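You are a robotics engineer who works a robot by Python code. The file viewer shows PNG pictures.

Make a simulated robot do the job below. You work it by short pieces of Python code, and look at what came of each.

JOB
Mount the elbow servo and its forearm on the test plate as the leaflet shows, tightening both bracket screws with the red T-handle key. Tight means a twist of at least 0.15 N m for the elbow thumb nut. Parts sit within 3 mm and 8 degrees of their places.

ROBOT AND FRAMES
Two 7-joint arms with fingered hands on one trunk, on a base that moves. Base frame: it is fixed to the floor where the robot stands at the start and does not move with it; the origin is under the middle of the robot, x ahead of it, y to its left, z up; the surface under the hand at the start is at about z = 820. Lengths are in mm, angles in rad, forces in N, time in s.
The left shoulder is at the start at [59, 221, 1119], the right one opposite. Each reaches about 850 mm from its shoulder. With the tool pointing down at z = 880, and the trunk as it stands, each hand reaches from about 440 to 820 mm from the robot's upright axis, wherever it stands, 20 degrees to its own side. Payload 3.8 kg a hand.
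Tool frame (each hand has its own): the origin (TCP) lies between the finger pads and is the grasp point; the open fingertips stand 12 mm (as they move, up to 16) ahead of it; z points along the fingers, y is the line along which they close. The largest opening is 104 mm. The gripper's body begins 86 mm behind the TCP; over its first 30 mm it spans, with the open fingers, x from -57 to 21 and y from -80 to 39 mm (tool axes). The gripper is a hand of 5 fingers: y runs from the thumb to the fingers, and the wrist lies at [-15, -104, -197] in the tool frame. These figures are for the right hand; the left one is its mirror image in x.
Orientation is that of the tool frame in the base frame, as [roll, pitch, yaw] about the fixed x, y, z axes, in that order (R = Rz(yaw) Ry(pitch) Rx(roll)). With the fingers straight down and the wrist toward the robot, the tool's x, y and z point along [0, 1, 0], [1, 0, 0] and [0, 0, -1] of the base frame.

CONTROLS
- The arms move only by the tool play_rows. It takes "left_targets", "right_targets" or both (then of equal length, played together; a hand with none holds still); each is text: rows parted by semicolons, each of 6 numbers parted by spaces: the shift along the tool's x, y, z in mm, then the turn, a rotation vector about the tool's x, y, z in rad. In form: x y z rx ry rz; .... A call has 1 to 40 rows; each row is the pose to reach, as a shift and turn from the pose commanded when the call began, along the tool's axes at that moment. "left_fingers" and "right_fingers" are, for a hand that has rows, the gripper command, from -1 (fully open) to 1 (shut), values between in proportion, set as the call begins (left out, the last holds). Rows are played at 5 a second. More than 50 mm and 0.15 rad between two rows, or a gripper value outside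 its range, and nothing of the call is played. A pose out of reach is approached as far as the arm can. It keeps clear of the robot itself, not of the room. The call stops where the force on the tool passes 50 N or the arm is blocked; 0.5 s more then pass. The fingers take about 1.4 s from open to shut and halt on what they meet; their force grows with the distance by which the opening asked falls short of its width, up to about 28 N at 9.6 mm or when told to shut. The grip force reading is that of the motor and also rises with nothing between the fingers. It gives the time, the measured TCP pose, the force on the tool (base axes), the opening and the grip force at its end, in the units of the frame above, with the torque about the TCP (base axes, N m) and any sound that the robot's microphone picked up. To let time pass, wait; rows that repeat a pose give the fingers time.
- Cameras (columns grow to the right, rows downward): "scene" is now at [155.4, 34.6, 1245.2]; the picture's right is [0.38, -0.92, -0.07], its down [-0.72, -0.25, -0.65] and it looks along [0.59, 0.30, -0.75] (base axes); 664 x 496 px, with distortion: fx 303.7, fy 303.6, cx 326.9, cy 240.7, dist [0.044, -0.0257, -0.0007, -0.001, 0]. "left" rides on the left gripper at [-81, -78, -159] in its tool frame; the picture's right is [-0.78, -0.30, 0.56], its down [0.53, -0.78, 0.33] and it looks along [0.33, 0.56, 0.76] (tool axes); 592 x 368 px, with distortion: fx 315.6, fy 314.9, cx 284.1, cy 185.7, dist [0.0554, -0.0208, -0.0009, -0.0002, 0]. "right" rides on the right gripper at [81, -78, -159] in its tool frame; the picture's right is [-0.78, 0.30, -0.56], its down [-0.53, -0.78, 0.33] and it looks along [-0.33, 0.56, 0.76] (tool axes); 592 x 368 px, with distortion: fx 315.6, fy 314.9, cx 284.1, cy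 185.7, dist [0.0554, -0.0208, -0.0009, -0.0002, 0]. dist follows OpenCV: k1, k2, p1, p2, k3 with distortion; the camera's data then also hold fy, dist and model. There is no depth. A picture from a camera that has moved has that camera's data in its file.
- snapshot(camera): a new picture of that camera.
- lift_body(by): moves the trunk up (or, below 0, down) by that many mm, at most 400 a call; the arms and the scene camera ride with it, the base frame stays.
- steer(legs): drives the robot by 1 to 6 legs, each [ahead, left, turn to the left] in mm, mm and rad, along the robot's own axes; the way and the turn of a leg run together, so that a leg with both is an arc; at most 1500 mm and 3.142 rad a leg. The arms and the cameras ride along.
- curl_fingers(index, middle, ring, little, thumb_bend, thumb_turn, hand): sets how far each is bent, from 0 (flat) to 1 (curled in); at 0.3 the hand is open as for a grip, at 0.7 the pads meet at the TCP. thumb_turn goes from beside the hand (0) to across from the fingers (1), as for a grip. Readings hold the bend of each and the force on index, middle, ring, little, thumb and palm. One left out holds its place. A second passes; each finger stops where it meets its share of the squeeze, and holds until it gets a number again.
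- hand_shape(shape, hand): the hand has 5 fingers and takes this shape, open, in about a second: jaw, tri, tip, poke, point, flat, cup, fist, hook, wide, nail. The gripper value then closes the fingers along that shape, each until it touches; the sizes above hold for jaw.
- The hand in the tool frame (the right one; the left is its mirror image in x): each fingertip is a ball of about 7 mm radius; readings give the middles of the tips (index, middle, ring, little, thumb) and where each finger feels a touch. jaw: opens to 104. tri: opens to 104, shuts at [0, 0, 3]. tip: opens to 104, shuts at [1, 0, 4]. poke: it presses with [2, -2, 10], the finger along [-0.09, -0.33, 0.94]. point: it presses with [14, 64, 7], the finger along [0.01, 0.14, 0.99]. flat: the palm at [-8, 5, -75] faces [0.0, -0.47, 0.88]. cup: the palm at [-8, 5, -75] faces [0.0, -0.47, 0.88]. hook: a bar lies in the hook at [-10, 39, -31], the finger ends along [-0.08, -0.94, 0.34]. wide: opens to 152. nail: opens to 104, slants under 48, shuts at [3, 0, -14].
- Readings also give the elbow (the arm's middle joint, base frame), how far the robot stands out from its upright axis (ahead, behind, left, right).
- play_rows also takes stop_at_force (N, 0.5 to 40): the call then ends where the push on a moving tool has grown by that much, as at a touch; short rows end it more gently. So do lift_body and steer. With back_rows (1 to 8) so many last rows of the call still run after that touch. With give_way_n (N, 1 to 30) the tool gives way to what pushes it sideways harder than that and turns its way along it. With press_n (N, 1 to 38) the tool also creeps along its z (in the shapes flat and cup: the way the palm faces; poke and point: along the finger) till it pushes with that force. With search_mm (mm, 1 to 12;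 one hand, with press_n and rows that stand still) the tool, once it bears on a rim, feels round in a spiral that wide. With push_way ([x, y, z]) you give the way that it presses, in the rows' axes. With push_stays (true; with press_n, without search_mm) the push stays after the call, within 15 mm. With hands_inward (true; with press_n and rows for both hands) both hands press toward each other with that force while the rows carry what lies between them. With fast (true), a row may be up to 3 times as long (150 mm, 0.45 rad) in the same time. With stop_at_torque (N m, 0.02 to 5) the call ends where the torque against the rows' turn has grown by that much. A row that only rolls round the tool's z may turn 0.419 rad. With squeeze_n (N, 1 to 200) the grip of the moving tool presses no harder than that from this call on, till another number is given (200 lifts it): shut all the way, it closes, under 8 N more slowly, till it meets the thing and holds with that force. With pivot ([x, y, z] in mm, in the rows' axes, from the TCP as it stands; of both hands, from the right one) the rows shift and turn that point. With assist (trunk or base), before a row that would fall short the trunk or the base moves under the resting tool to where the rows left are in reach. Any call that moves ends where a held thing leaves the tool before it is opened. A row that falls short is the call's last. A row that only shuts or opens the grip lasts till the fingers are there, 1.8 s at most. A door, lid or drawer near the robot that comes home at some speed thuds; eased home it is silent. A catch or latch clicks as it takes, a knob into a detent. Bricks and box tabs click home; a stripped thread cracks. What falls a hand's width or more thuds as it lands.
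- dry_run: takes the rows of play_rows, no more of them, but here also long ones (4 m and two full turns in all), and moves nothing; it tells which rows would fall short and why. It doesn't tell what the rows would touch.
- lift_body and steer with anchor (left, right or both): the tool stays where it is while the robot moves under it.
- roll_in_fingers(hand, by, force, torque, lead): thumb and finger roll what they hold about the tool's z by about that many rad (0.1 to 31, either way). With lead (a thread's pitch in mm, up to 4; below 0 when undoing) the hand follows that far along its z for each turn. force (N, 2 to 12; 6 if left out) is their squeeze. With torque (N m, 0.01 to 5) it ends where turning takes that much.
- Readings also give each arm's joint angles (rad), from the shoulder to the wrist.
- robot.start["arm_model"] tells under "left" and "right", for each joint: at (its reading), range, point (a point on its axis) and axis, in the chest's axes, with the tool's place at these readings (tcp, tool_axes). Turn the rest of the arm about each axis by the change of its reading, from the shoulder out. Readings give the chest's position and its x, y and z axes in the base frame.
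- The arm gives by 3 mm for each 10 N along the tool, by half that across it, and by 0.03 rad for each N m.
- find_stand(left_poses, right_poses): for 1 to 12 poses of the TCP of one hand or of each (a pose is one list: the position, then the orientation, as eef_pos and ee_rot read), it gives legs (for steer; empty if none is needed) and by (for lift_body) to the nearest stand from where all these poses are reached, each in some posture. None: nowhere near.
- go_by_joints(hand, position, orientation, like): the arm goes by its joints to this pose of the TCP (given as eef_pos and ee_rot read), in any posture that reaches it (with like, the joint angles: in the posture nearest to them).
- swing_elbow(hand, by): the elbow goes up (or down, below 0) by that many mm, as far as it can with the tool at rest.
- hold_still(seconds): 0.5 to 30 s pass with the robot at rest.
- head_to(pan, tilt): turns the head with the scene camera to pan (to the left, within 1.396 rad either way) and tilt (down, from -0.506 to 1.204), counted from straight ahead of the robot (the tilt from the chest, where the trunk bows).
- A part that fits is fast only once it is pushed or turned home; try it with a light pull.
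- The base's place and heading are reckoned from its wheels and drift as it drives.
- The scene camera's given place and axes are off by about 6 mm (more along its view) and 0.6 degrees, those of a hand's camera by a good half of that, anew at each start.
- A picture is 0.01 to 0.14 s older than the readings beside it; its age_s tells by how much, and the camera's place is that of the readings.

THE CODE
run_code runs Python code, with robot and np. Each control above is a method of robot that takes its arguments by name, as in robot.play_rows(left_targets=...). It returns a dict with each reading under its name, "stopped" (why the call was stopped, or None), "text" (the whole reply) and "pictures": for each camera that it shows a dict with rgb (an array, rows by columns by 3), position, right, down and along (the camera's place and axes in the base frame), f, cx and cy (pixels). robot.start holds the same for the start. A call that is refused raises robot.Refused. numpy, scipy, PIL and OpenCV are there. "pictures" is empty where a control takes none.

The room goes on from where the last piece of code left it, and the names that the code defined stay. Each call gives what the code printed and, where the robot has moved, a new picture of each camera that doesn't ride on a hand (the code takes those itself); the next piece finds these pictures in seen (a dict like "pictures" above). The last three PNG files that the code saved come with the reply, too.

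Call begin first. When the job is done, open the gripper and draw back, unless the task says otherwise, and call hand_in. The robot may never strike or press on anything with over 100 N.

Request:
begin()

```text
The code runs in /workdir/runs/start0.
time_s: 0.0
left_eef_pos: [463.7, 375.8, 1039.8]
left_ee_rot: [-3.141, 0.0, 1.57]
left_force: [0.3, -1.3, -0.3]
left_wrist_torque: [0.0, 0.01, -0.01]
left_grip_width: 103.7
left_gripper_force: 0.1
left_shape: jaw
left_bend: [0.3, 0.3, 0.3, 0.3, 0.3, 0.97]
left_finger forces: [0.0, 0.0, 0.0, 0.0, 0.0, 0.0]
left_fingertips: [[-5.9, 58.2, 2.5], [11.8, 58.8, 4.0], [27.9, 59.3, -0.4], [42.8, 56.8, -19.4], [0.2, -58.7, 2.4]]
left_joint angles: [0.705, 0.785, 0.257, 2.089, 0.888, -1.99, 0.216]
left_elbow: [188.0, 432.3, 962.8]
right_eef_pos: [576.7, -41.6, 1144.8]
right_ee_rot: [3.141, 0.0, 1.57]
right_force: [-0.4, 0.5, -0.1]
right_wrist_torque: [0.0, -0.02, 0.01]
right_grip_width: 103.5
right_gripper_force: 0.0
right_shape: jaw
right_bend: [0.3, 0.3, 0.3, 0.3, 0.3, 0.97]
right_finger forces: [0.0, 0.1, 0.0, 0.1, 0.0, 0.1]
right_fingertips: [[6.2, 57.8, 3.3], [-11.1, 59.7, 3.5], [-28.2, 58.9, 0.5], [-42.6, 56.7, -18.2], [0.0, -58.1, 2.4]]
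right_joint angles: [1.93, 0.393, -1.154, 1.482, -2.018, 1.742, -2.182]
right_elbow: [332.6, -309.1, 1180.6]
trunk travel left (down, up): [-200.0, 256.0]
robot x, y, heading: [1.1, 0.4, 0.0]
stands out: [654.0, 316.0, 506.0, 384.0]
chest position: [19.4, -0.4, 1125.0]
chest axes: [[0.9851, 0.0, -0.1722], [0.0, 1.0, -0.0001], [0.1722, 0.0001, 0.9851]]
head pan, tilt: [0.396, 0.696]
at 0 s; pictures: scene
```

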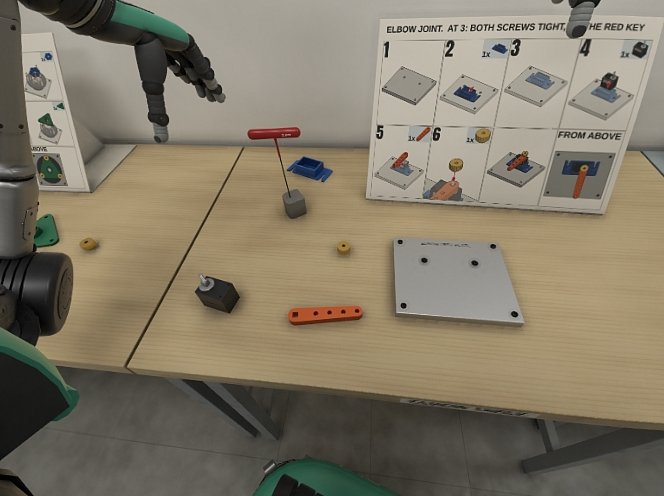

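```python
import numpy as np, cv2, os, json
from PIL import Image
print(robot.start.keys())
p=robot.start['pictures']['scene']
print({k:v for k,v in p.items() if k!='rgb'})
im=p['rgb']
def crop(im,x0,y0,x1,y1,s,name):
    c=cv2.resize(np.ascontiguousarray(im[y0:y1,x0:x1]),None,fx=s,fy=s,interpolation=cv2.INTER_CUBIC)
    Image.fromarray(c).save(name)
crop(im,355,10,664,225,4,'a.png')
crop(im,180,110,540,340,4,'b.png')
print(robot.start['arm_model'])
print(os.getcwd())
```

```text
dict_keys(['stopped', 'text', 'time_s', 'left_eef_pos', 'left_ee_rot', 'left_force', 'left_wrist_torque', 'left_grip_width', 'left_gripper_force', 'left_shape', 'left_bend', 'left_finger forces', 'left_fingertips', 'left_joint angles', 'left_elbow', 'right_eef_pos', 'right_ee_rot', 'right_force', 'right_wrist_torque', 'right_grip_width', 'right_gripper_force', 'right_shape', 'right_bend', 'right_finger forces', 'right_fingertips', 'right_joint angles', 'right_elbow', 'trunk travel left (down, up)', 'robot x, y, heading', 'stands out', 'chest position', 'chest axes', 'head pan, tilt', 'pictures', 'arm_model'])
{'position': array([ 155.4,   34.6, 1245.2]), 'right': array([ 0.3794, -0.9228, -0.0662]), 'down': array([-0.7156, -0.2473, -0.6533]), 'along': array([ 0.5865,  0.2953, -0.7542]), 'f': 303.7, 'cx': 326.9, 'cy': 240.7, 'fy': 303.6, 'dist': array([ 0.044 , -0.0257, -0.0007, -0.001 ,  0.    ]), 'model': 'radial', 'age_s': 0.036}
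{'left': {'at': [0.70441, 0.78575, 0.25604, 2.08986, 0.8882, -1.9902, 0.21572], 'range': [[-1.15192, 2.96706], [-0.40143, 2.56563], [-2.56563, 2.56563], [0.03491, 2.51327], [-2.86234, 2.86234], [-2.00713, 2.00713], [-3.00197, 3.00197]], 'point': [[39.6, 152.0, 0.2], [39.6, 221.0, 0.2], [79.8, 283.0, -46.9], [191.7, 432.9, -134.4], [245.3, 433.2, -39.5], [314.9, 389.5, 167.9], [355.1, 389.5, 130.3]], 'axis': [[0.0, -1.0, -0.0001], [0.7618, 0.0, 0.6479], [-0.4579, -0.7074, 0.5384], [0.6363, -0.6837, -0.3573], [-0.312, 0.1956, -0.9297], [-0.1462, -0.9768, -0.1564], [-0.7304, -0.0001, 0.6831]], 'slides': [False, False, False, False, False, False, False], 'tcp': [451.8, 374.6, -8.4], 'tool_axes': [[0.0, 1.0, 0.0001], [0.9851, 0.0, 0.1722], [0.1722, 0.0001, -0.9851]]}, 'right': {'at': [1.92999, 0.39322, -1.15384, 1.48161, -2.0183, 1.74201, -2.18184], 'range': [[-1.15192, 2.96706], [-0.40143, 2.56563], [-2.56563, 2.56563], [0.03491, 2.51327], [-2.86234, 2.86234], [-2.00713, 2.00713], [-3.00197, 3.00197]], 'point': [[39.6, -152.2, 0.2], [39.6, -221.2, 0.2], [115.4, -254.8, 28.7], [297.6, -308.1, 109.9], [350.1, -236.9, 173.7], [408.5, -56.9, 291.8], [448.6, -56.9, 254.2]], 'axis': [[0.0, -1.0, -0.0001], [0.3518, 0.0001, -0.9361], [0.8647, -0.3831, 0.3249], [-0.4669, -0.3741, 0.8013], [0.2617, 0.8071, 0.5293], [-0.5595, 0.5737, -0.5981], [0.7303, 0.0, -0.6831]], 'slides': [False, False, False, False, False, False, False], 'tcp': [545.3, -41.9, 115.5], 'tool_axes': [[0.0, 1.0, 0.0], [0.9851, -0.0001, 0.1721], [0.1721, 0.0, -0.9851]]}}
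/workdir/runs/start0
at 0 s; pictures: a.png, b.png
```

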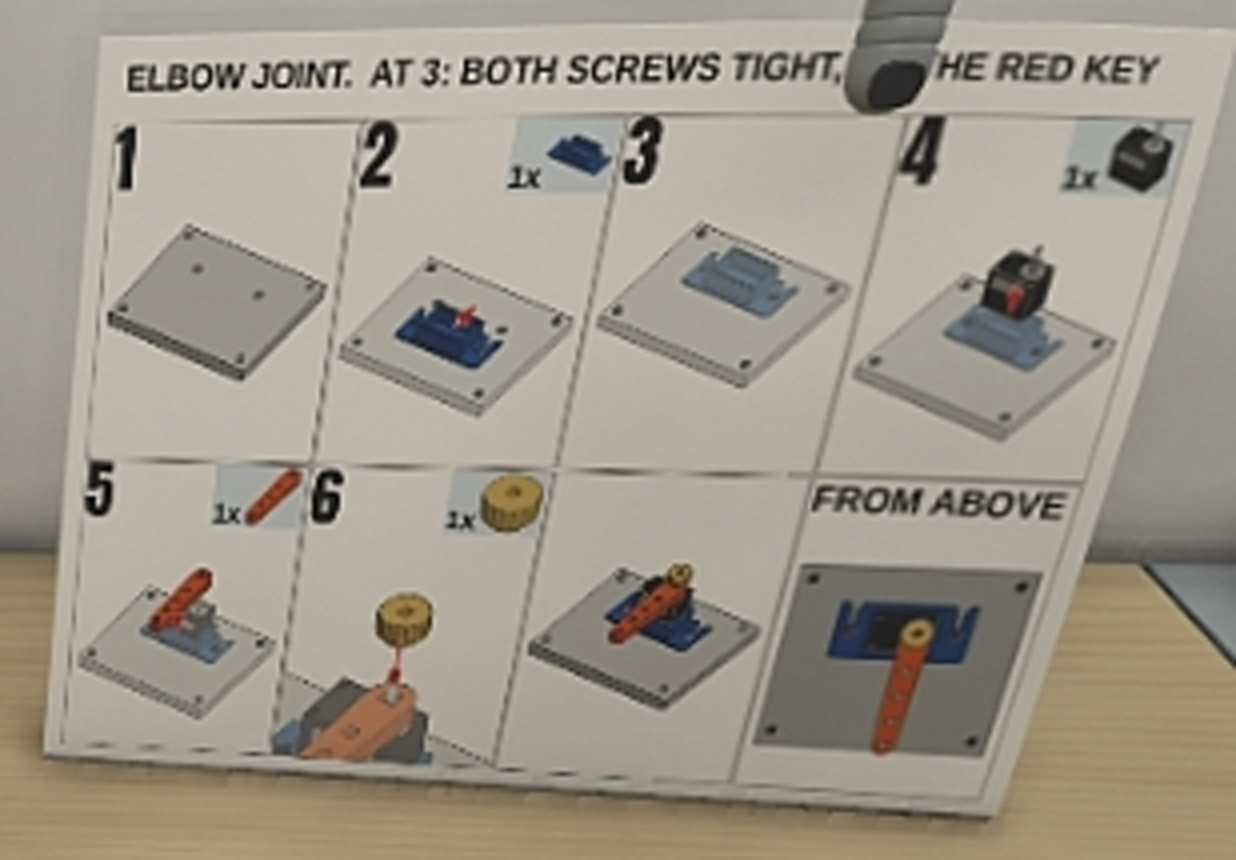

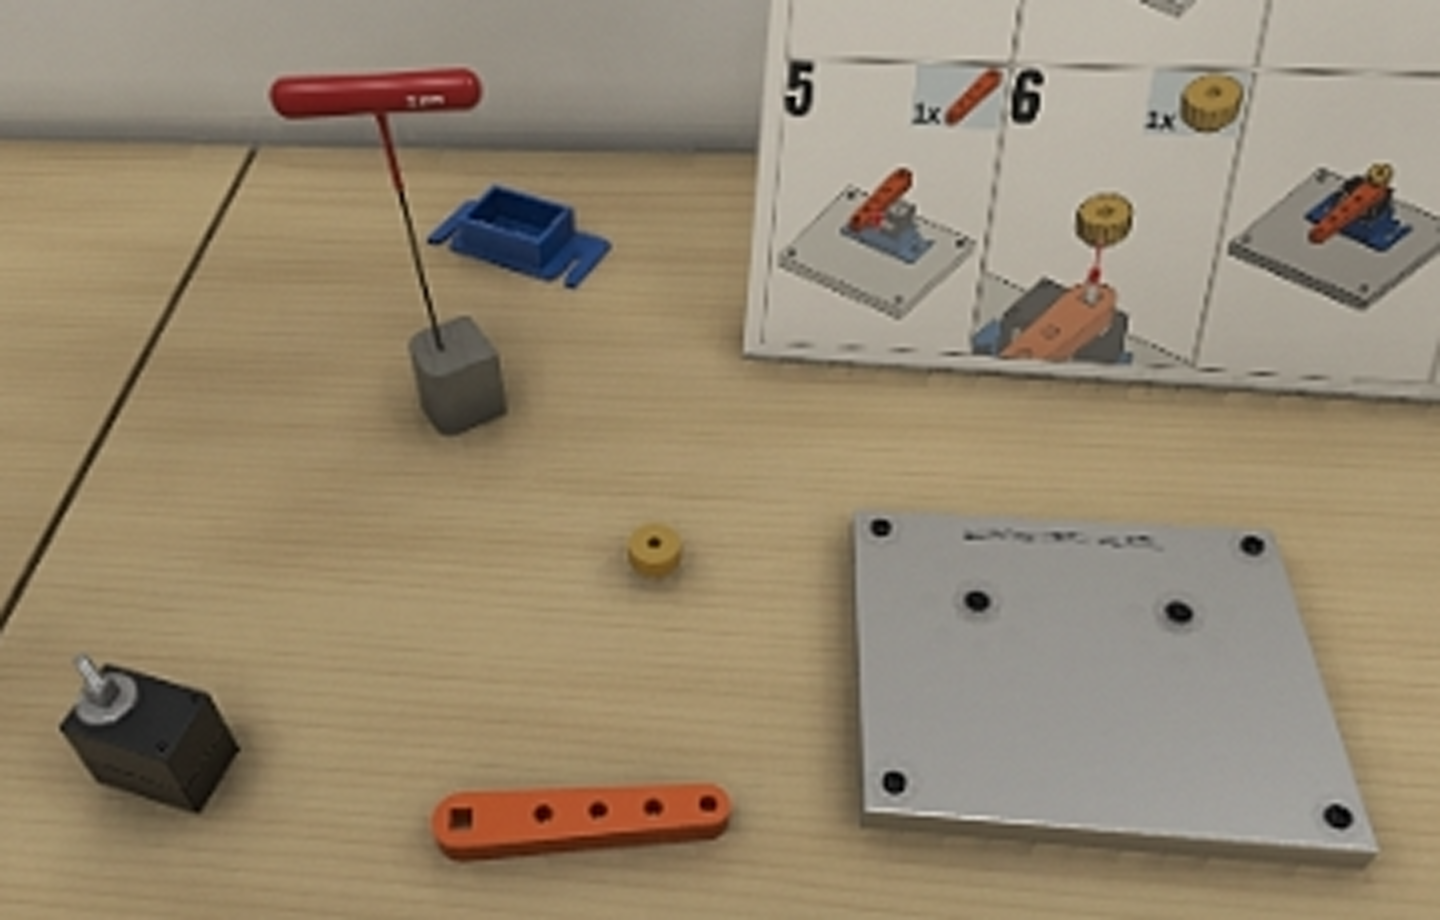

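```python
src = r'''
import numpy as np, cv2, pickle
from PIL import Image
from scipy.spatial.transform import Rotation as Rot
np.set_printoptions(precision=3,suppress=True,linewidth=160)
def Kof(p): return np.array([[p['f'],0,p['cx']],[0,p.get('fy',p['f']),p['cy']],[0,0,1.]])
def Rcam(p): return np.array([p['right'],p['down'],p['along']]).T
def ray(p,u,v):
    n=cv2.undistortPoints(np.array([[[u,v]]],float),Kof(p),np.array(p['dist'],float))[0,0]
    d=Rcam(p)@np.array([n[0],n[1],1.]); return np.array(p['position'],float),d/np.linalg.norm(d)
def hit(p,u,v,z):
    o,d=ray(p,u,v); return o+d*(z-o[2])/d[2]
def proj(p,P):
    P=np.atleast_2d(np.array(P,float)); c=(P-p['position'])@Rcam(p)
    uv,_=cv2.projectPoints(c,np.zeros(3),np.zeros(3),Kof(p),np.array(p['dist'],float)); return uv[:,0,:]
def tri(obs):
    A=np.zeros((3,3));b=np.zeros(3);rs=[]
    for p,u,v in obs:
        o,d=ray(p,u,v);M=np.eye(3)-np.outer(d,d);A+=M;b+=M@o;rs.append((o,M))
    X=np.linalg.solve(A,b); return X,[round(float(np.linalg.norm(M@(X-o))),2) for o,M in rs]
def crop(im,x0,y0,x1,y1,s,name=None,grid=0,gain=1.0):
    if isinstance(im,dict): im=im['rgb']
    x0=max(0,int(x0));y0=max(0,int(y0));x1=min(im.shape[1],int(x1));y1=min(im.shape[0],int(y1))
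    c=cv2.resize(np.ascontiguousarray(im[y0:y1,x0:x1]),None,fx=s,fy=s,interpolation=cv2.INTER_CUBIC)
    if gain!=1.0: c=(255*(c/255.)**(1/gain)).astype(np.uint8)
    if grid:
        for x in range((x0//grid+1)*grid,x1,grid):
            X=int((x-x0+0.5)*s); cv2.line(c,(X,0),(X,8),(255,0,255),1); cv2.putText(c,str(x),(X-12,20),0,0.4,(255,0,255),1)
            for y in range((y0//grid+1)*grid,y1,grid):
                Y=int((y-y0+0.5)*s); cv2.circle(c,(X,Y),1,(255,0,255),-1)
        for y in range((y0//grid+1)*grid,y1,grid):
            Y=int((y-y0+0.5)*s); cv2.line(c,(0,Y),(8,Y),(255,0,255),1); cv2.putText(c,str(y),(10,Y+4),0,0.4,(255,0,255),1)
    if name: Image.fromarray(c).save(name)
    return c
def ortho(p,x0,x1,y0,y1,z,s=4,name=None,grid=10,gain=1.0):
    # top view: up = +x, left = +y
    H=int((x1-x0)*s);W=int((y1-y0)*s)
    xs=x1-(np.arange(H)+0.5)/s; ys=y1-(np.arange(W)+0.5)/s
    X,Y=np.meshgrid(xs,ys,indexing='ij'); P=np.stack([X,Y,np.full_like(X,z)],-1).reshape(-1,3)
    c=(P-p['position'])@Rcam(p); a=c[:,0]/c[:,2];b=c[:,1]/c[:,2];k1,k2,p1,p2,k3=p['dist'];r2=a*a+b*b
    f=1+k1*r2+k2*r2*r2
    u=p['f']*(a*f+2*p1*a*b+p2*(r2+2*a*a))+p['cx']; v=p.get('fy',p['f'])*(b*f+p1*(r2+2*b*b)+2*p2*a*b)+p['cy']
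    bad=(c[:,2]<=0)|(r2>2.2); u[bad]=-10
    im=cv2.remap(p['rgb'],u.reshape(H,W).astype(np.float32),v.reshape(H,W).astype(np.float32),cv2.INTER_CUBIC)
    if gain!=1.0: im=(255*(im/255.)**(1/gain)).astype(np.uint8)
    if grid:
        for x in np.arange(np.ceil(x0/grid)*grid,x1,grid):
            r=int((x1-x)*s); cv2.putText(im,str(int(x)),(2,r+4),0,0.4,(255,0,255),1)
            for y in np.arange(np.ceil(y0/grid)*grid,y1,grid):
                cv2.circle(im,(int((y1-y)*s),r),1,(255,0,255),-1)
        for y in np.arange(np.ceil(y0/grid)*grid,y1,grid):
            cv2.putText(im,str(int(y)),(int((y1-y)*s)-12,12),0,0.4,(255,0,255),1)
    if name: Image.fromarray(im).save(name)
    return im
def Rof(rpy): return Rot.from_euler('xyz',rpy).as_matrix()
def rpy(R): return Rot.from_matrix(R).as_euler('xyz')
def Rz(a): return Rot.from_rotvec([0,0,a]).as_matrix()
def Rv(v): return Rot.from_rotvec(v).as_matrix()
R0=np.array([[0,1,0],[1,0,0],[0,0,-1.]])
'''
open('h.py','w').write(src); exec(src)
S0=robot.start['pictures']['scene']
for n,(u,v,z) in dict(plateFL=(394,238,830),plateFR=(497,243,830),plateNL=(395,312,830),plateNR=(524,322,830),s1=(424,260,835),s2=(474.5,263,835),nut=(343.5,246,830),arm0=(295,314,826),arm1=(357,311,826),servo=(215,288,855),holder=(293,195,850),br=(310,170,825),leafL=(366,198,820),leafR=(604,214,820),edge1=(135,370,820),edge2=(660,430,820)).items():
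    print(n,hit(S0,u,v,z))
r=robot.snapshot(camera='right'); print(r['text']); crop(r['pictures']['right'],0,0,592,368,2,'a.png')
r=robot.snapshot(camera='left'); crop(r['pictures']['left'],0,0,592,368,2,'b.png')
ortho(S0,250,800,-150,550,822,2,'c.png',50)
```

```text
plateFL [523.535  85.692 830.   ]
plateFR [568.264 -79.443 830.   ]
plateNL [382.29   48.616 830.   ]
plateNR [ 429.638 -120.2    830.   ]
s1 [487.902  27.341 835.   ]
s2 [508.245 -48.01  835.   ]
nut [476.422 164.435 830.   ]
arm0 [328.929 188.612 826.   ]
arm1 [366.29  102.109 826.   ]
servo [313.566 313.733 855.   ]
holder [552.453 299.747 850.   ]
br [668.75  317.983 825.   ]
leafL [621.651 168.539 820.   ]
leafR [ 710.322 -252.792  820.   ]
edge1 [177.445 363.928 820.   ]
edge2 [ 347.074 -265.35   820.   ]
taken
at 0 s; pictures: a.png, b.png, c.png
```

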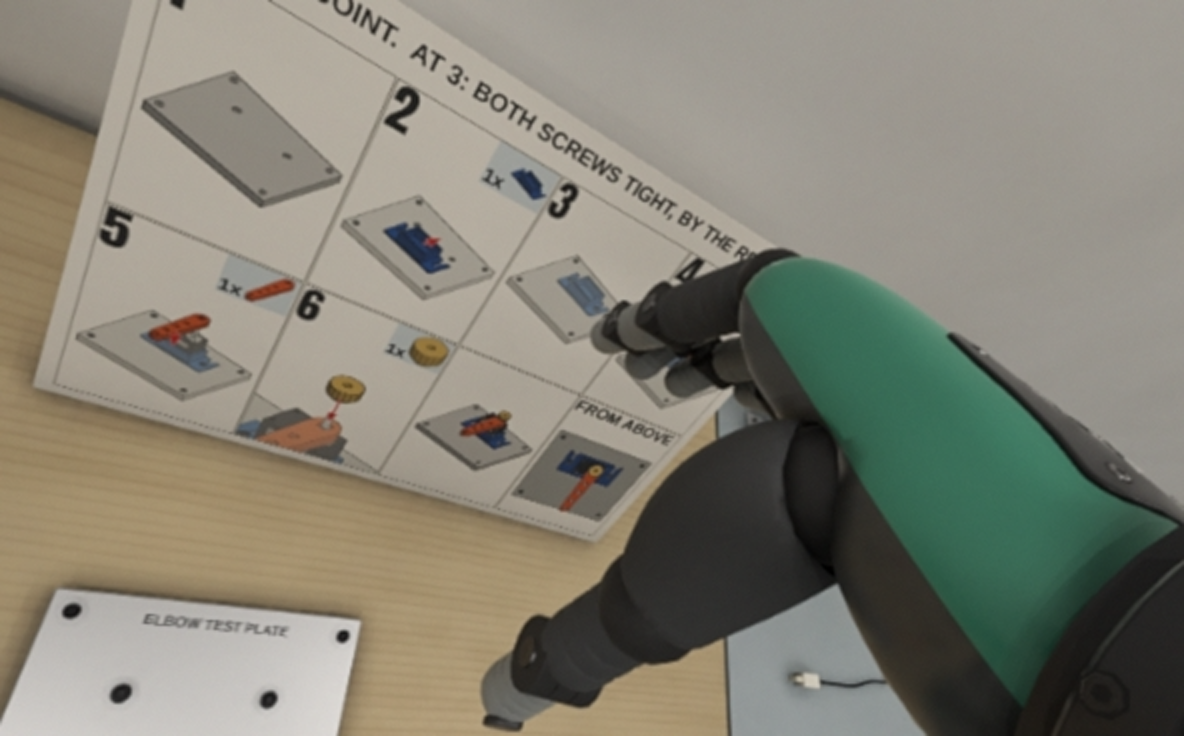

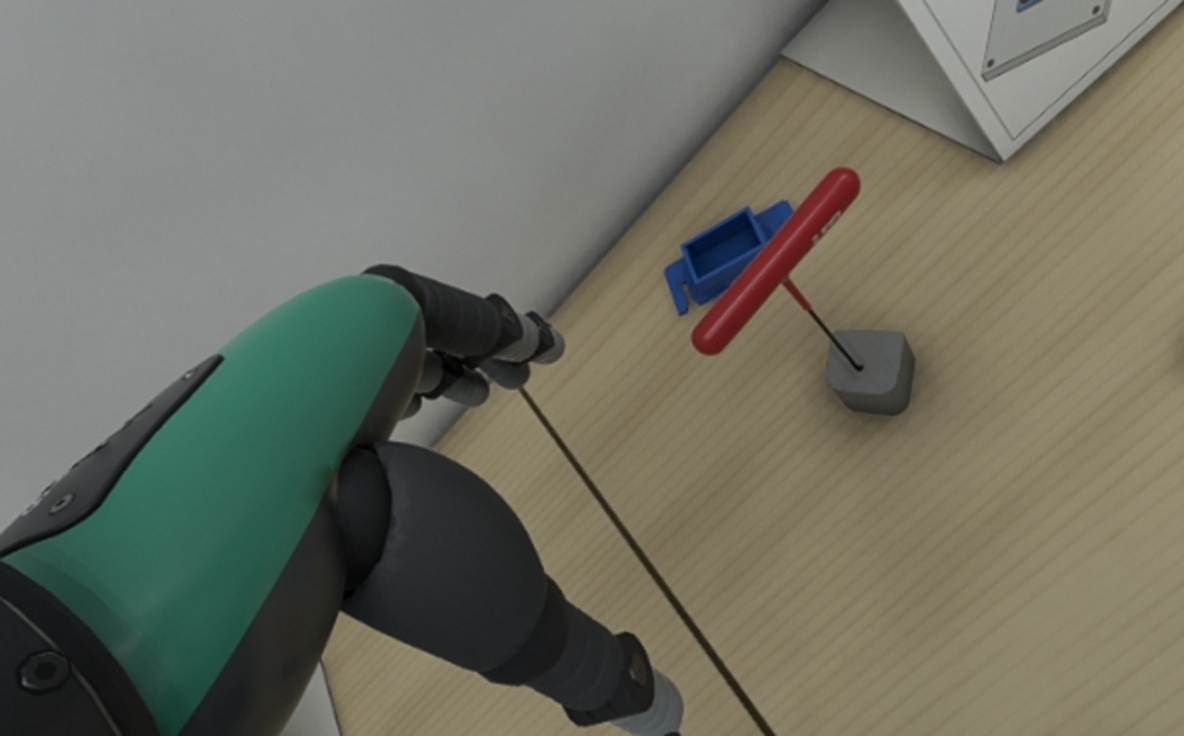

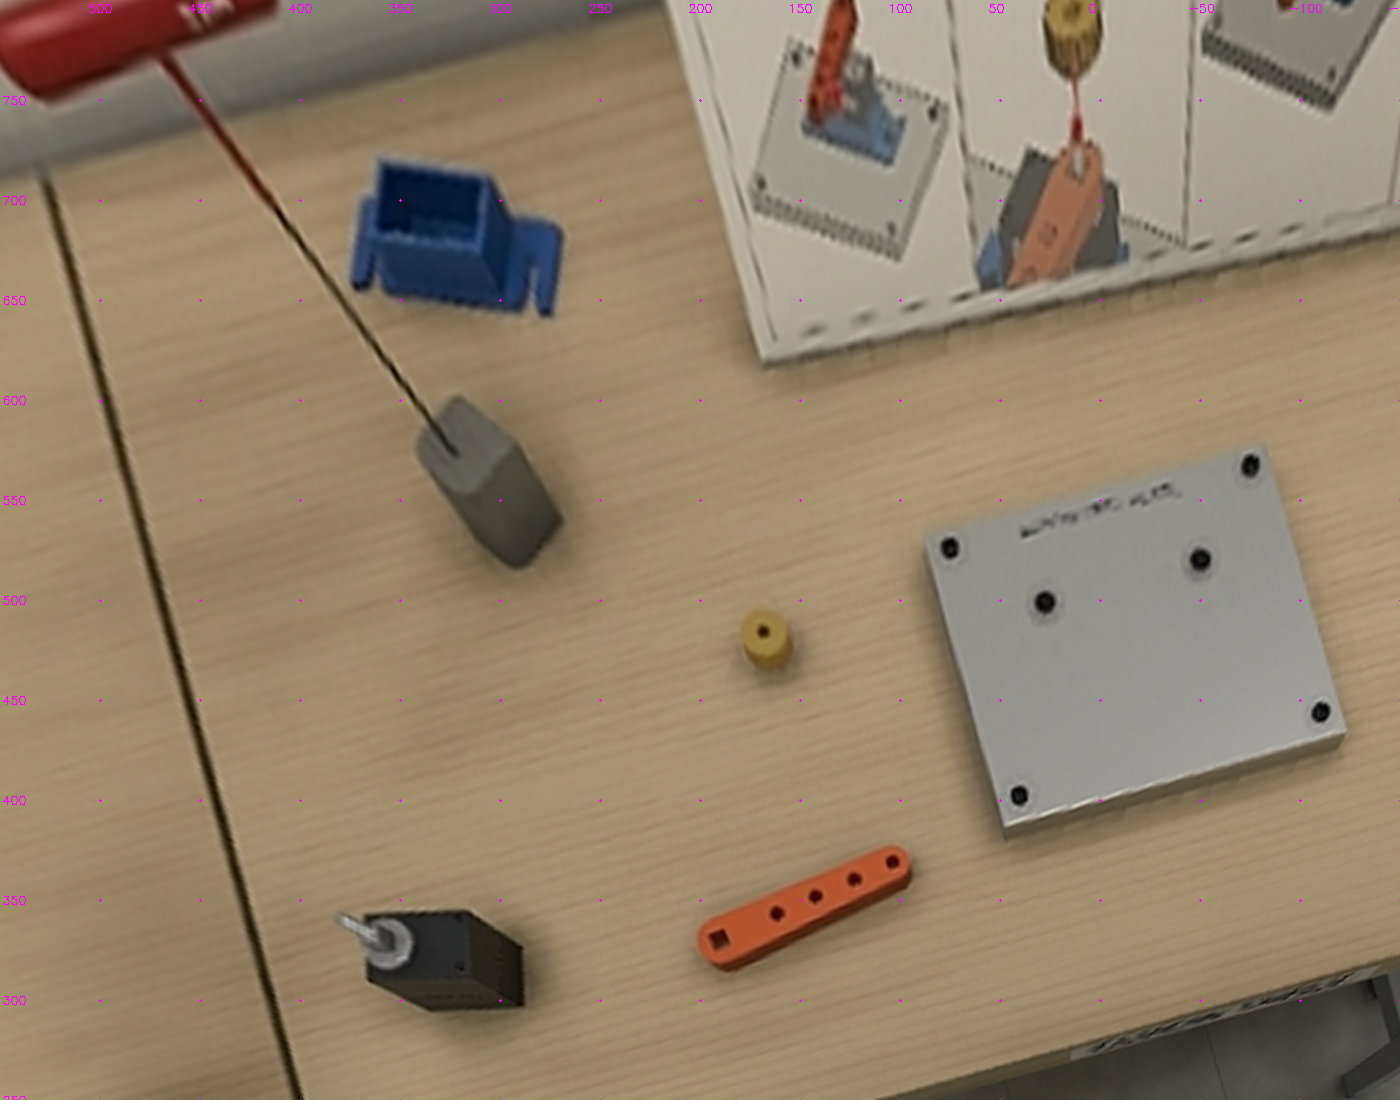

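```python
r=robot.head_to(pan=-0.5,tilt=0.6); A=r['pictures']['scene'] if r['pictures'] else robot.snapshot(camera='scene')['pictures']['scene']; crop(A,0,0,664,496,2,'a.png')
r=robot.head_to(pan=1.0,tilt=0.6); B=r['pictures']['scene'] if r['pictures'] else robot.snapshot(camera='scene')['pictures']['scene']; crop(B,0,0,664,496,2,'b.png')
r=robot.head_to(pan=0.15,tilt=0.65); print(r['text']); print(r['pictures'].keys())
```

```text
time_s: 5.2
left_eef_pos: [463.7, 375.8, 1039.8]
left_ee_rot: [-3.141, 0.0, 1.57]
left_force: [0.1, -0.7, -0.8]
left_wrist_torque: [-0.03, 0.02, -0.03]
left_grip_width: 103.7
left_gripper_force: 0.1
left_shape: jaw
left_bend: [0.3, 0.3, 0.3, 0.3, 0.3, 0.97]
left_finger forces: [0.0, 0.0, 0.0, 0.0, 0.0, 0.1]
left_fingertips: [[-5.9, 58.2, 2.5], [11.8, 58.8, 4.0], [27.9, 59.3, -0.4], [42.8, 56.8, -19.4], [0.2, -58.7, 2.4]]
left_joint angles: [0.705, 0.785, 0.257, 2.089, 0.888, -1.99, 0.216]
left_elbow: [188.0, 432.3, 962.8]
right_eef_pos: [576.7, -41.6, 1144.8]
right_ee_rot: [3.141, 0.0, 1.57]
right_force: [-0.5, 0.3, 0.3]
right_wrist_torque: [0.0, 0.02, 0.01]
right_grip_width: 103.5
right_gripper_force: 0.1
right_shape: jaw
right_bend: [0.3, 0.3, 0.3, 0.3, 0.3, 0.97]
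right_finger forces: [0.0, 0.0, 0.0, 0.1, 0.1, 0.0]
right_fingertips: [[6.2, 57.8, 3.3], [-11.1, 59.7, 3.5], [-28.2, 58.9, 0.5], [-42.6, 56.7, -18.2], [0.0, -58.1, 2.4]]
right_joint angles: [1.93, 0.393, -1.154, 1.482, -2.018, 1.742, -2.182]
right_elbow: [332.6, -309.1, 1180.6]
trunk travel left (down, up): [-200.0, 256.0]
robot x, y, heading: [1.1, 0.4, 0.0]
stands out: [654.0, 316.0, 506.0, 384.0]
chest position: [19.4, -0.4, 1125.0]
chest axes: [[0.9851, 0.0, -0.1722], [0.0, 1.0, -0.0001], [0.1722, 0.0001, 0.9851]]
head pan, tilt: [0.15, 0.648]
dict_keys([])
at 5 s; pictures: scene, a.png, b.png
```

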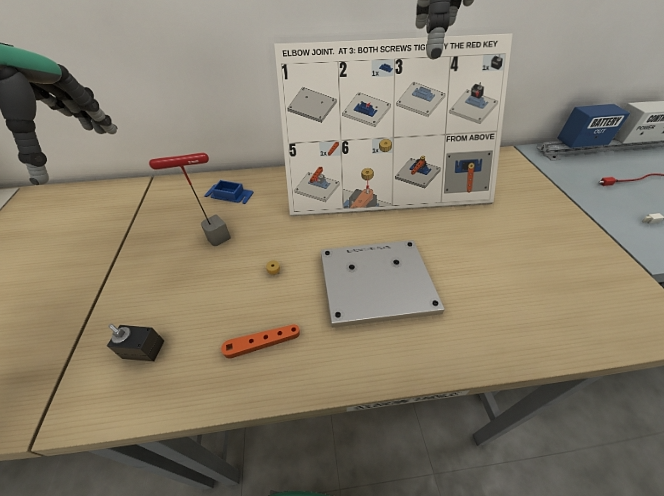

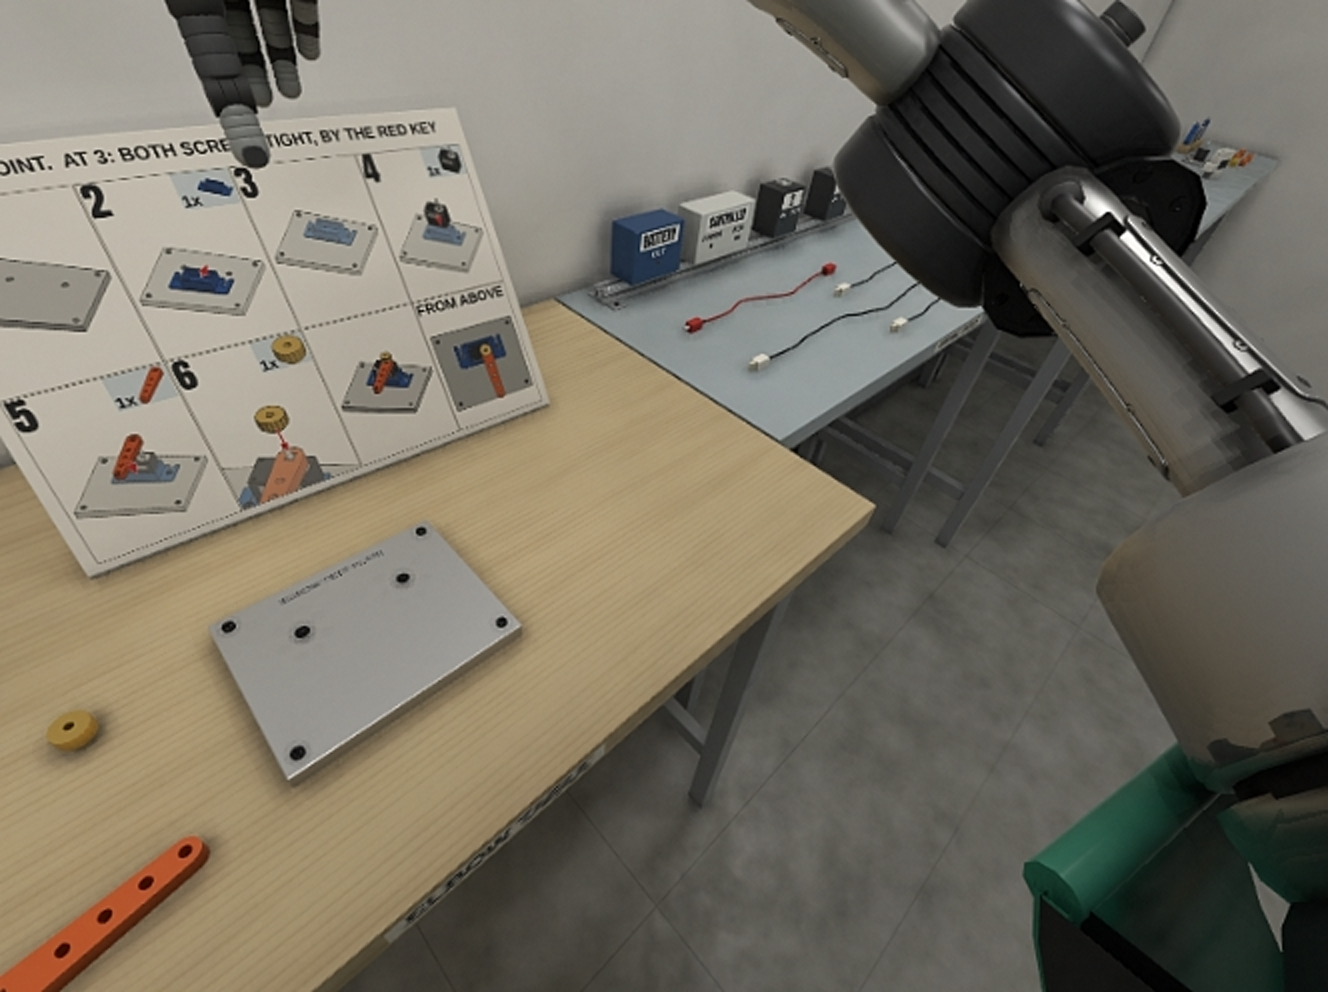

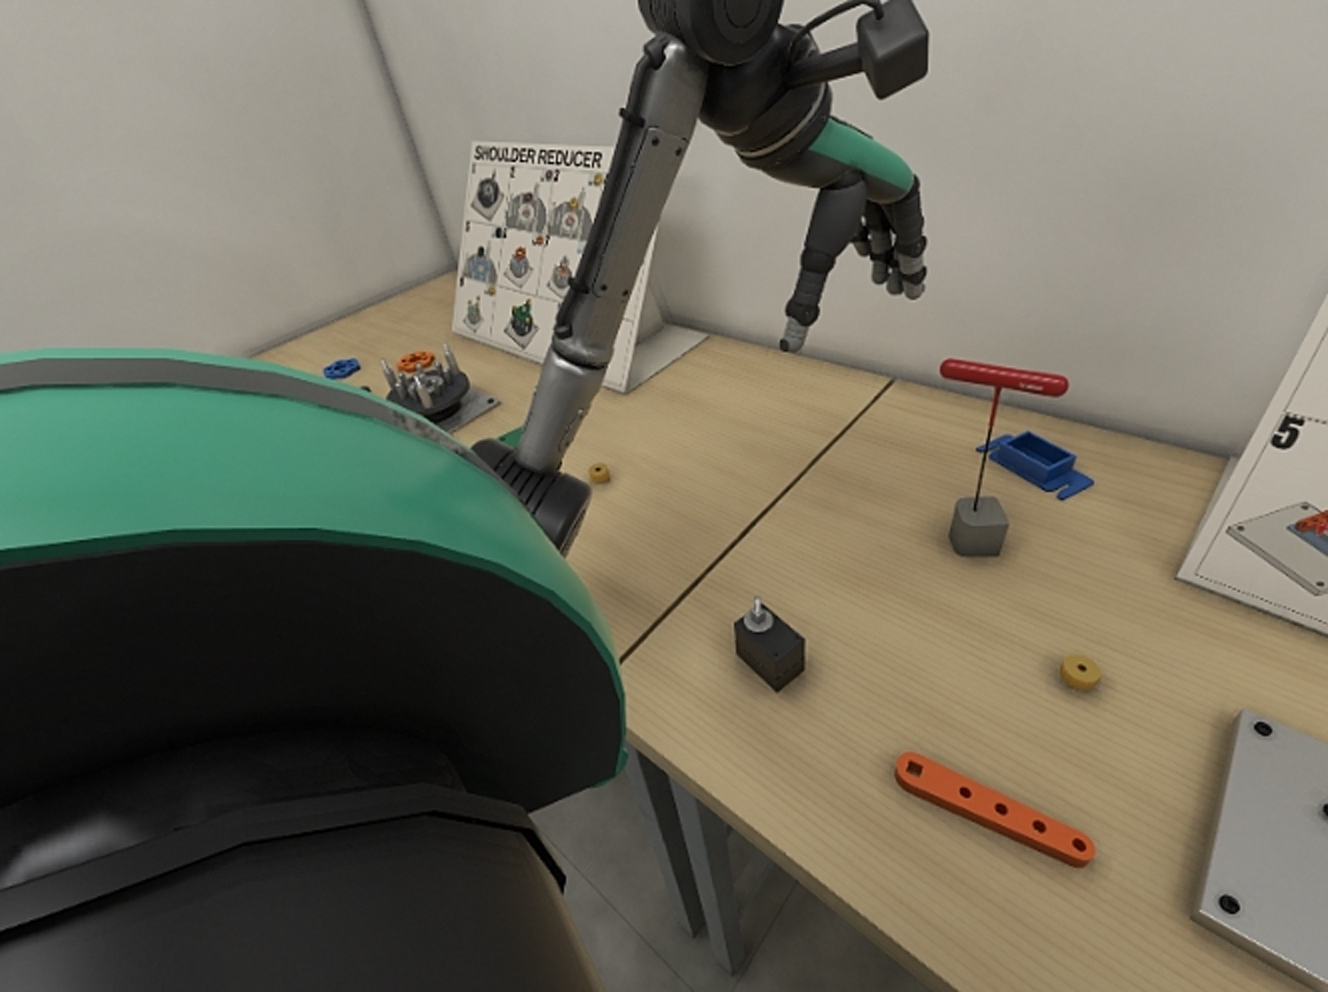

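```python
src2 = r'''
AM=robot.start['arm_model']
def st(): 
    global LAST
    LAST=robot.hold_still(seconds=0.5); return LAST
def chest(r): return np.array(r['chest position'],float),np.array(r['chest axes'],float).T
def fk(h,q,ch,full=False):
    m=AM[h];R=np.eye(3);t=np.zeros(3);pts=[];axs=[]
    for i in range(7):
        p=np.array(m['point'][i]);a=np.array(m['axis'][i]);a=a/np.linalg.norm(a)
        pts.append(R@p+t);axs.append(R@a)
        Ri=Rv(a*(q[i]-m['at'][i])); t=t+R@(p-Ri@p); R=R@Ri
    P=R@np.array(m['tcp'])+t; T=R@np.array(m['tool_axes']).T
    c,C=ch
    if full: return c+C@P,C@T,[c+C@p for p in pts],[C@a for a in axs]
    return c+C@P,C@T
def ik(h,P,R,q0,ch,n=60,marg=0.03,center=0.0):
    rg=np.array(AM[h]['range']);lo=rg[:,0]+marg;hi=rg[:,1]-marg;q=np.clip(np.array(q0,float),lo,hi)
    for it in range(n):
        p,T,pts,axs=fk(h,q,ch,True)
        e=np.r_[(P-p)/300,Rot.from_matrix(R@T.T).as_rotvec()]
        if np.linalg.norm(e)<1e-3 and (center==0 or it>20): break
        J=np.array([np.r_[np.cross(a,p-x)/300,a] for a,x in zip(axs,pts)]).T
        W=np.ones(7)
        for k in range(3):
            Jw=J*W; Ji=Jw.T@np.linalg.inv(Jw@Jw.T+1e-3*np.eye(6)); dq=W*(Ji@e)
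            if center:
                u=(q-(lo+hi)/2)/((hi-lo)/2); dq+=W*((np.eye(7)-np.linalg.pinv(Jw)@Jw)@(-center*u**5))
            bad=((q<=lo+1e-6)&(dq<0))|((q>=hi-1e-6)&(dq>0))
            if not bad.any(): break
            W[bad]=0
        s=np.abs(dq).max(); 
        if s>0.3: dq*=0.3/s
        q=np.clip(q+dq,lo,hi)
    p,T,pts,axs=fk(h,q,ch,True)
    return q,np.linalg.norm(P-p)+300*np.linalg.norm(Rot.from_matrix(R@T.T).as_rotvec()),pts[3]
def D(deg): return Rz(np.radians(deg))@R0
'''
open('h2.py','w').write(src2); exec(src2)
r=st(); CH=chest(r)
for h in('left','right'):
    p,T,pts,axs=fk(h,r[h+'_joint angles'],CH,True); print(p,r[h+'_eef_pos'],rpy(T),pts[3],r[h+'_elbow'],pts[5],pts[6])
qR=np.array(r['right_joint angles'])
qLup=qR*np.array([1,1,-1,1,-1,-1,-1]); print(fk('left',qLup,CH,True)[0],rpy(fk('left',qLup,CH)[1]))
qLup=qR*np.array([1,1,-1,1,-1,1,-1]); print(fk('left',qLup,CH,True)[0],rpy(fk('left',qLup,CH)[1]))
```

```text
[ 463.213  374.369 1039.14 ] [463.7, 375.8, 1039.8] [3.141 0.002 1.572] [185.258 432.355 959.499] [188.0, 432.3, 962.8] [ 358.516  389.498 1236.266] [ 391.683  389.457 1192.334]
[ 576.296  -42.076 1144.8  ] [576.7, -41.6, 1144.8] [-3.141  0.     1.572] [ 331.51  -308.426 1182.049] [332.6, -309.1, 1180.6] [ 471.933  -57.083 1342.051] [ 504.955  -57.074 1298.102]
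[ 119.079  541.719 1456.108] [ 0.87   0.763 -1.783]
[ 324.209  689.812 1097.258] [-3.088  0.132  2.349]
at 6 s; pictures: scene
```

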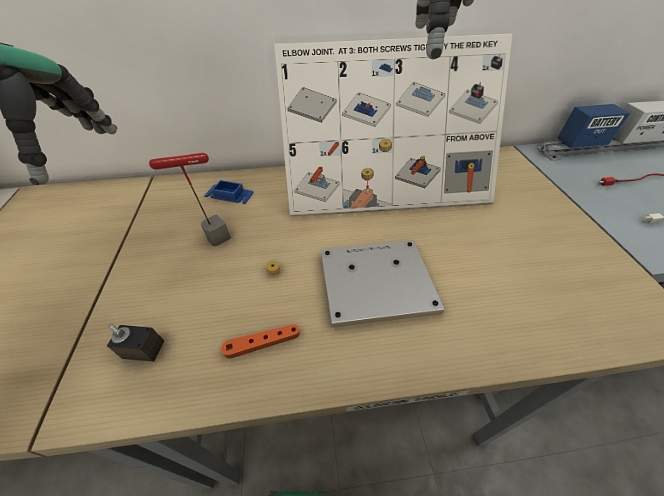

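```python
rng=np.random.default_rng(0)
def sols(h,P,R,ch,n=12):
    rg=np.array(AM[h]['range']);out=[]
    for k in range(n):
        q0=rng.uniform(rg[:,0],rg[:,1])
        q,e,el=ik(h,np.array(P,float),R,q0,ch,n=40)
        if e<1.5: out.append((q,el))
    return out
import time
t=time.time()
for name,h,P in [('plate','left',[495,-10,850]),('plate','right',[495,-10,850]),('bracket','left',[668,318,840]),('servo','left',[314,314,845])]:
    s=''
    for a in range(-180,180,20):
        o=sols(h,P,D(a),CH,5)
        s+=f'{a}:{len(o)} '
    print(name,h,s,time.time()-t)
```

```text
plate left -180:1 -160:0 -140:0 -120:3 -100:1 -80:2 -60:1 -40:1 -20:3 0:2 20:4 40:0 60:0 80:0 100:0 120:2 140:0 160:2  6.063420057296753
plate right -180:2 -160:3 -140:0 -120:3 -100:2 -80:2 -60:1 -40:2 -20:1 0:1 20:1 40:5 60:3 80:2 100:1 120:3 140:2 160:1  11.421828508377075
bracket left -180:0 -160:0 -140:0 -120:0 -100:0 -80:0 -60:2 -40:5 -20:3 0:3 20:5 40:1 60:3 80:1 100:3 120:0 140:0 160:0  17.15166211128235
servo left -180:1 -160:3 -140:3 -120:3 -100:3 -80:2 -60:5 -40:3 -20:0 0:0 20:0 40:0 60:0 80:0 100:1 120:0 140:3 160:3  22.910383701324463
at 6 s; pictures: none, as the robot has not moved
```

```python
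src3 = r'''
def pose(h,r=None):
    r=r or LAST
    return np.array(r[h+'_eef_pos'],float),Rof(r[h+'_ee_rot'])
def yaw_of(R): return np.degrees(np.arctan2(R[1,1],R[0,1]))
def tilt_of(R): return np.degrees(np.arccos(np.clip(-R[2,2],-1,1)))
def fmt(rows): return '; '.join(' '.join(f'{v:.4f}' for v in r) for r in rows)
def mkrows(P0,Ra,way,mm=25,rad=0.1):
    rows=[];Pp,Rp=P0,Ra
    for P,R in way:
        P=Pp if P is None else np.array(P,float); R=Rp if R is None else R
        w=Rot.from_matrix(R@Rp.T).as_rotvec()
        n=max(1,int(np.ceil(max(np.linalg.norm(P-Pp)/mm,np.linalg.norm(w)/rad)-1e-6)))
        for i in range(1,n+1):
            p=Pp+(P-Pp)*i/n;Ri=Rv(w*i/n)@Rp
            rows.append(np.r_[Ra.T@(p-P0),Rot.from_matrix(Ra.T@Ri).as_rotvec()])
        Pp,Rp=P,R
    return rows
def show(h,r=None):
    r=r or LAST;P,R=pose(h,r)
    print(f"[{h}] t={r['time_s']} P={P} yaw={yaw_of(R):.1f} tilt={tilt_of(R):.1f} F={r[h+'_force']} T={r[h+'_wrist_torque']} w={r[h+'_grip_width']} ff={r[h+'_finger forces']} el={r[h+'_elbow']} stop={r['stopped']}")
def extra(r):
    for l in r['text'].split('\n'):
        if not l.startswith(('left_','right_','time_s','trunk travel','robot x','stands out','chest ','head pan')): print('   >',l)
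        elif 'touch' in l or 'mean' in l: print('   >',l)
def play(h,rows,fingers=None,quiet=False,**kw):
    global LAST
    a={h+'_targets':fmt(rows)}
    if fingers is not None: a[h+'_fingers']=fingers
    LAST=robot.play_rows(**a,**kw)
    if not quiet: show(h); extra(LAST)
    return LAST
def dry(h,way,mm=25,rad=0.1):
    P0,Ra=pose(h); rows=mkrows(P0,Ra,way,mm,rad)
    return robot.dry_run(**{h+'_targets':fmt(rows)})
def move(h,way,mm=25,rad=0.1,fingers=None,quiet=False,**kw):
    P0,Ra=pose(h); rows=mkrows(P0,Ra,way,mm,rad)
    return play(h,rows,fingers,quiet,**kw)
def snap(c):
    r=robot.snapshot(camera=c); p=dict(r['pictures'][c])
    if c!='scene': p['tP'],p['tR']=pose(c); p['tips']=np.array(LAST[c+'_fingertips'])
    p['cam']=c; p['chest']=chest(LAST)
    return p
def full(p,name,s=2,grid=0): crop(p,0,0,9999,9999,s,name,grid)
'''
open('h3.py','w').write(src3); exec(src3)
d=dry('right',[([500,-60,1000],D(15))]); print(d)
```

```text
{'stopped': None, 'text': 'every row is in reach\nright fingertips at the last pose, as now bent (base frame): [[555.0, -39.0, 998.0], [560.0, -56.0, 997.0], [565.0, -72.0, 1001.0], [567.0, -87.0, 1020.0], [443.0, -76.0, 999.0]]', 'every row is in reach': '', 'right fingertips at the last pose, as now bent (base frame)': [[555.0, -39.0, 998.0], [560.0, -56.0, 997.0], [565.0, -72.0, 1001.0], [567.0, -87.0, 1020.0], [443.0, -76.0, 999.0]], 'pictures': {}}
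at 6 s; pictures: scene
```

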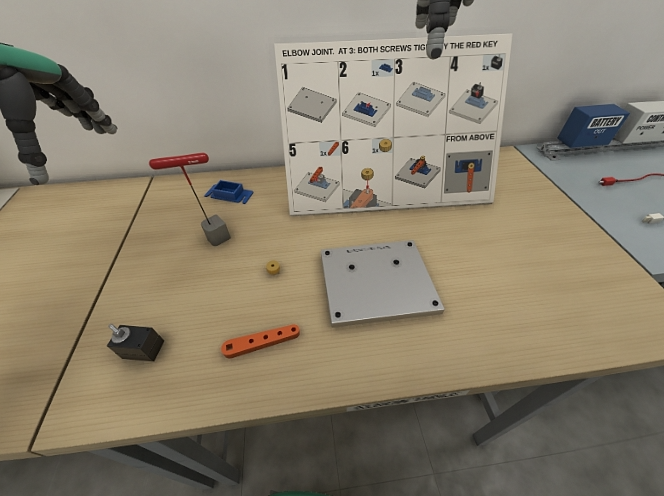

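```python
move('right',[([500,-60,1000],D(15))]); print(LAST['pictures'].keys())
PR=[snap('right')]; full(PR[-1],'a.png')
move('right',[([520,-110,930],D(15))])
PR.append(snap('right')); full(PR[-1],'b.png')
```

```text
[right] t=7.6 P=[501.6 -60.6 999.6] yaw=15.1 tilt=0.1 F=[0.0, -0.1, 0.4] T=[0.04, -0.01, 0.02] w=103.5 ff=[0.1, 0.0, 0.0, 0.0, 0.0, 0.1] el=[293.0, -397.3, 1102.6] stop=None
   > right joints allow a turn about the tool's z of: [5.585, -0.524]
dict_keys([])
[right] t=8.8 P=[ 519.3 -107.8  931.6] yaw=15.1 tilt=0.1 F=[-0.1, 1.0, 0.1] T=[-0.06, 0.0, -0.02] w=103.5 ff=[0.0, 0.2, 0.0, 0.0, 0.0, 0.0] el=[260.6, -435.0, 1074.5] stop=None
   > right joints allow a turn about the tool's z of: [5.585, -0.524]
at 9 s; pictures: scene, a.png, b.png
```

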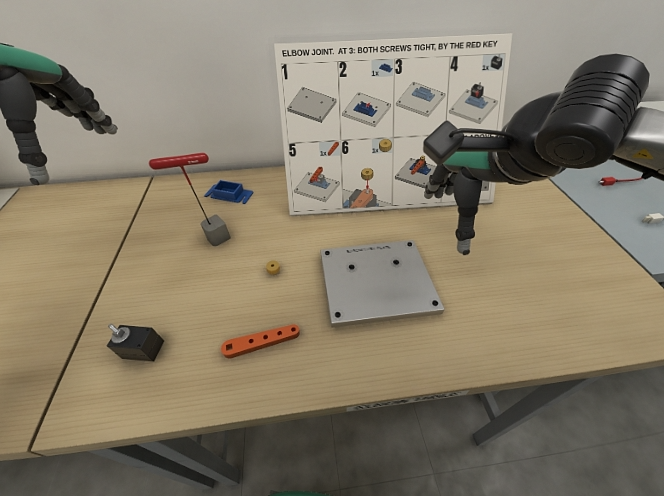

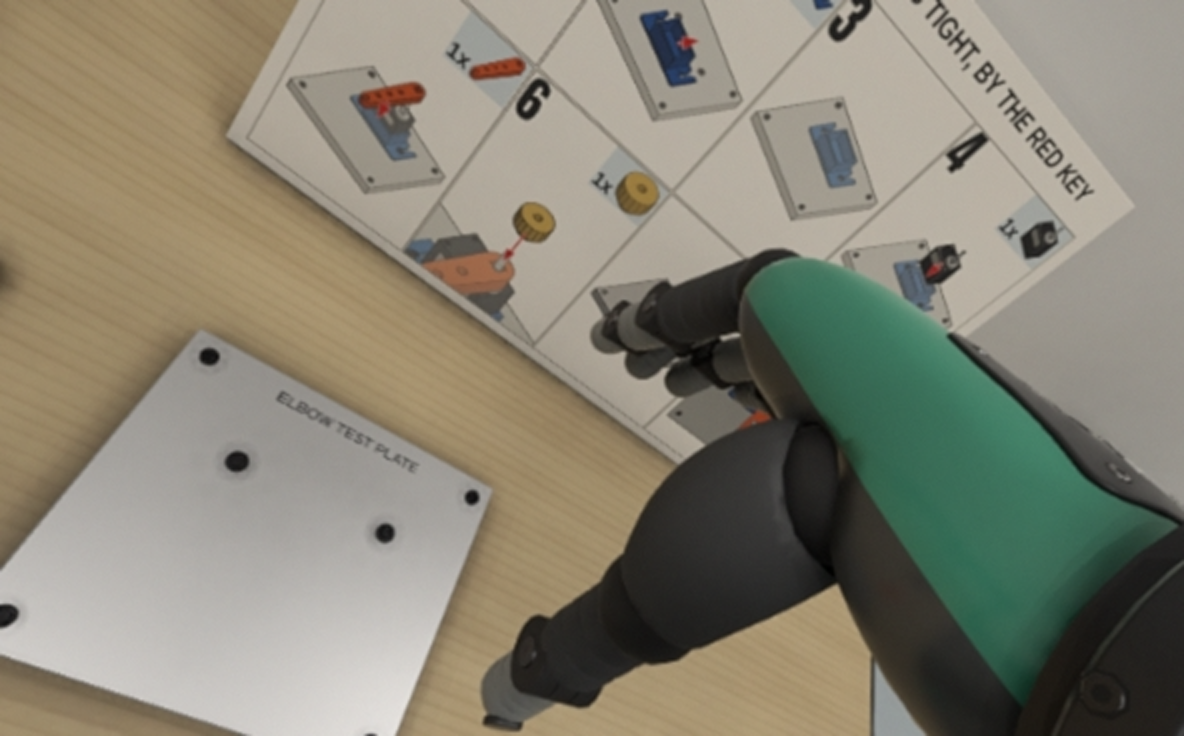

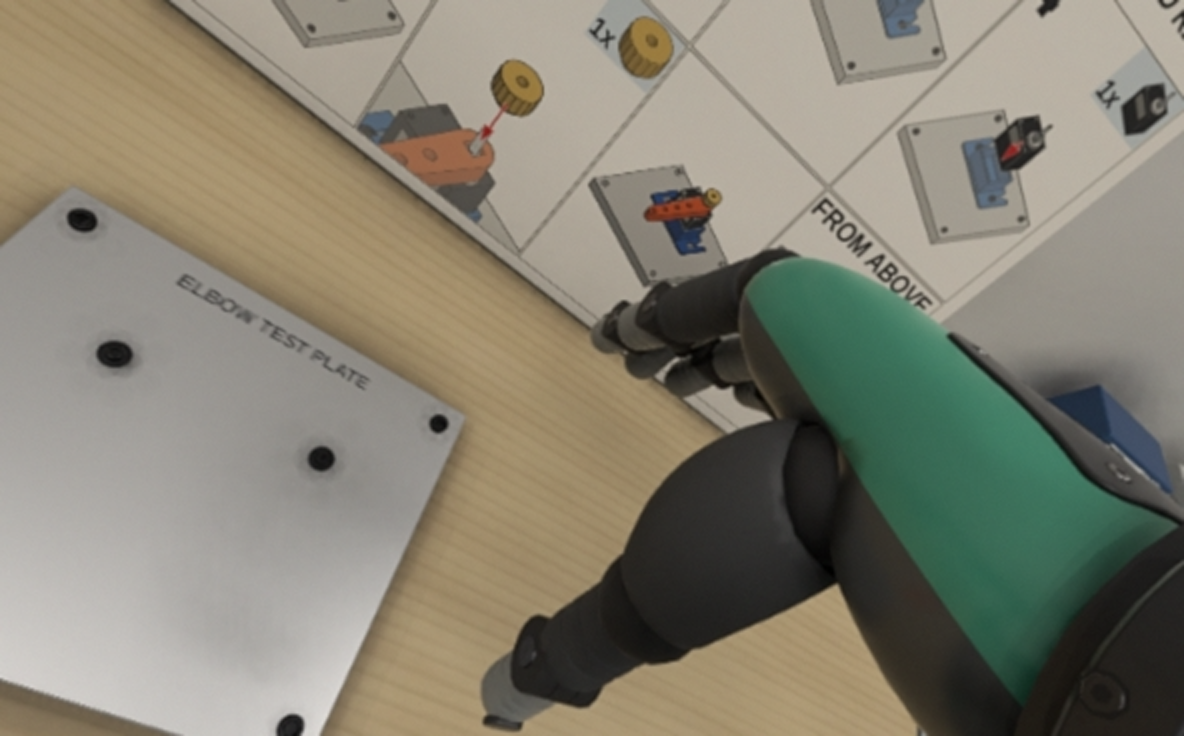

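```python
move('right',[([580,-235,950],D(15))]); st(); show('right')
L1=snap('right'); full(L1,'a.png')
```

```text
[right] t=10.6 P=[ 578.8 -236.1  948.7] yaw=15.1 tilt=0.1 F=[-0.2, 0.2, 0.2] T=[-0.01, 0.02, -0.01] w=103.8 ff=[0.1, 0.0, 0.0, 0.0, 0.0, 0.1] el=[218.0, -466.0, 1087.8] stop=None
   > right joints allow a turn about the tool's z of: [2.967, -0.175]
[right] t=11.1 P=[ 578.7 -236.1  948.6] yaw=15.0 tilt=0.1 F=[-0.4, -0.2, 0.4] T=[0.0, 0.01, -0.01] w=103.8 ff=[0.0, 0.0, 0.0, 0.1, 0.0, 0.0] el=[218.0, -466.0, 1087.8] stop=None
at 11 s; pictures: scene, a.png
```

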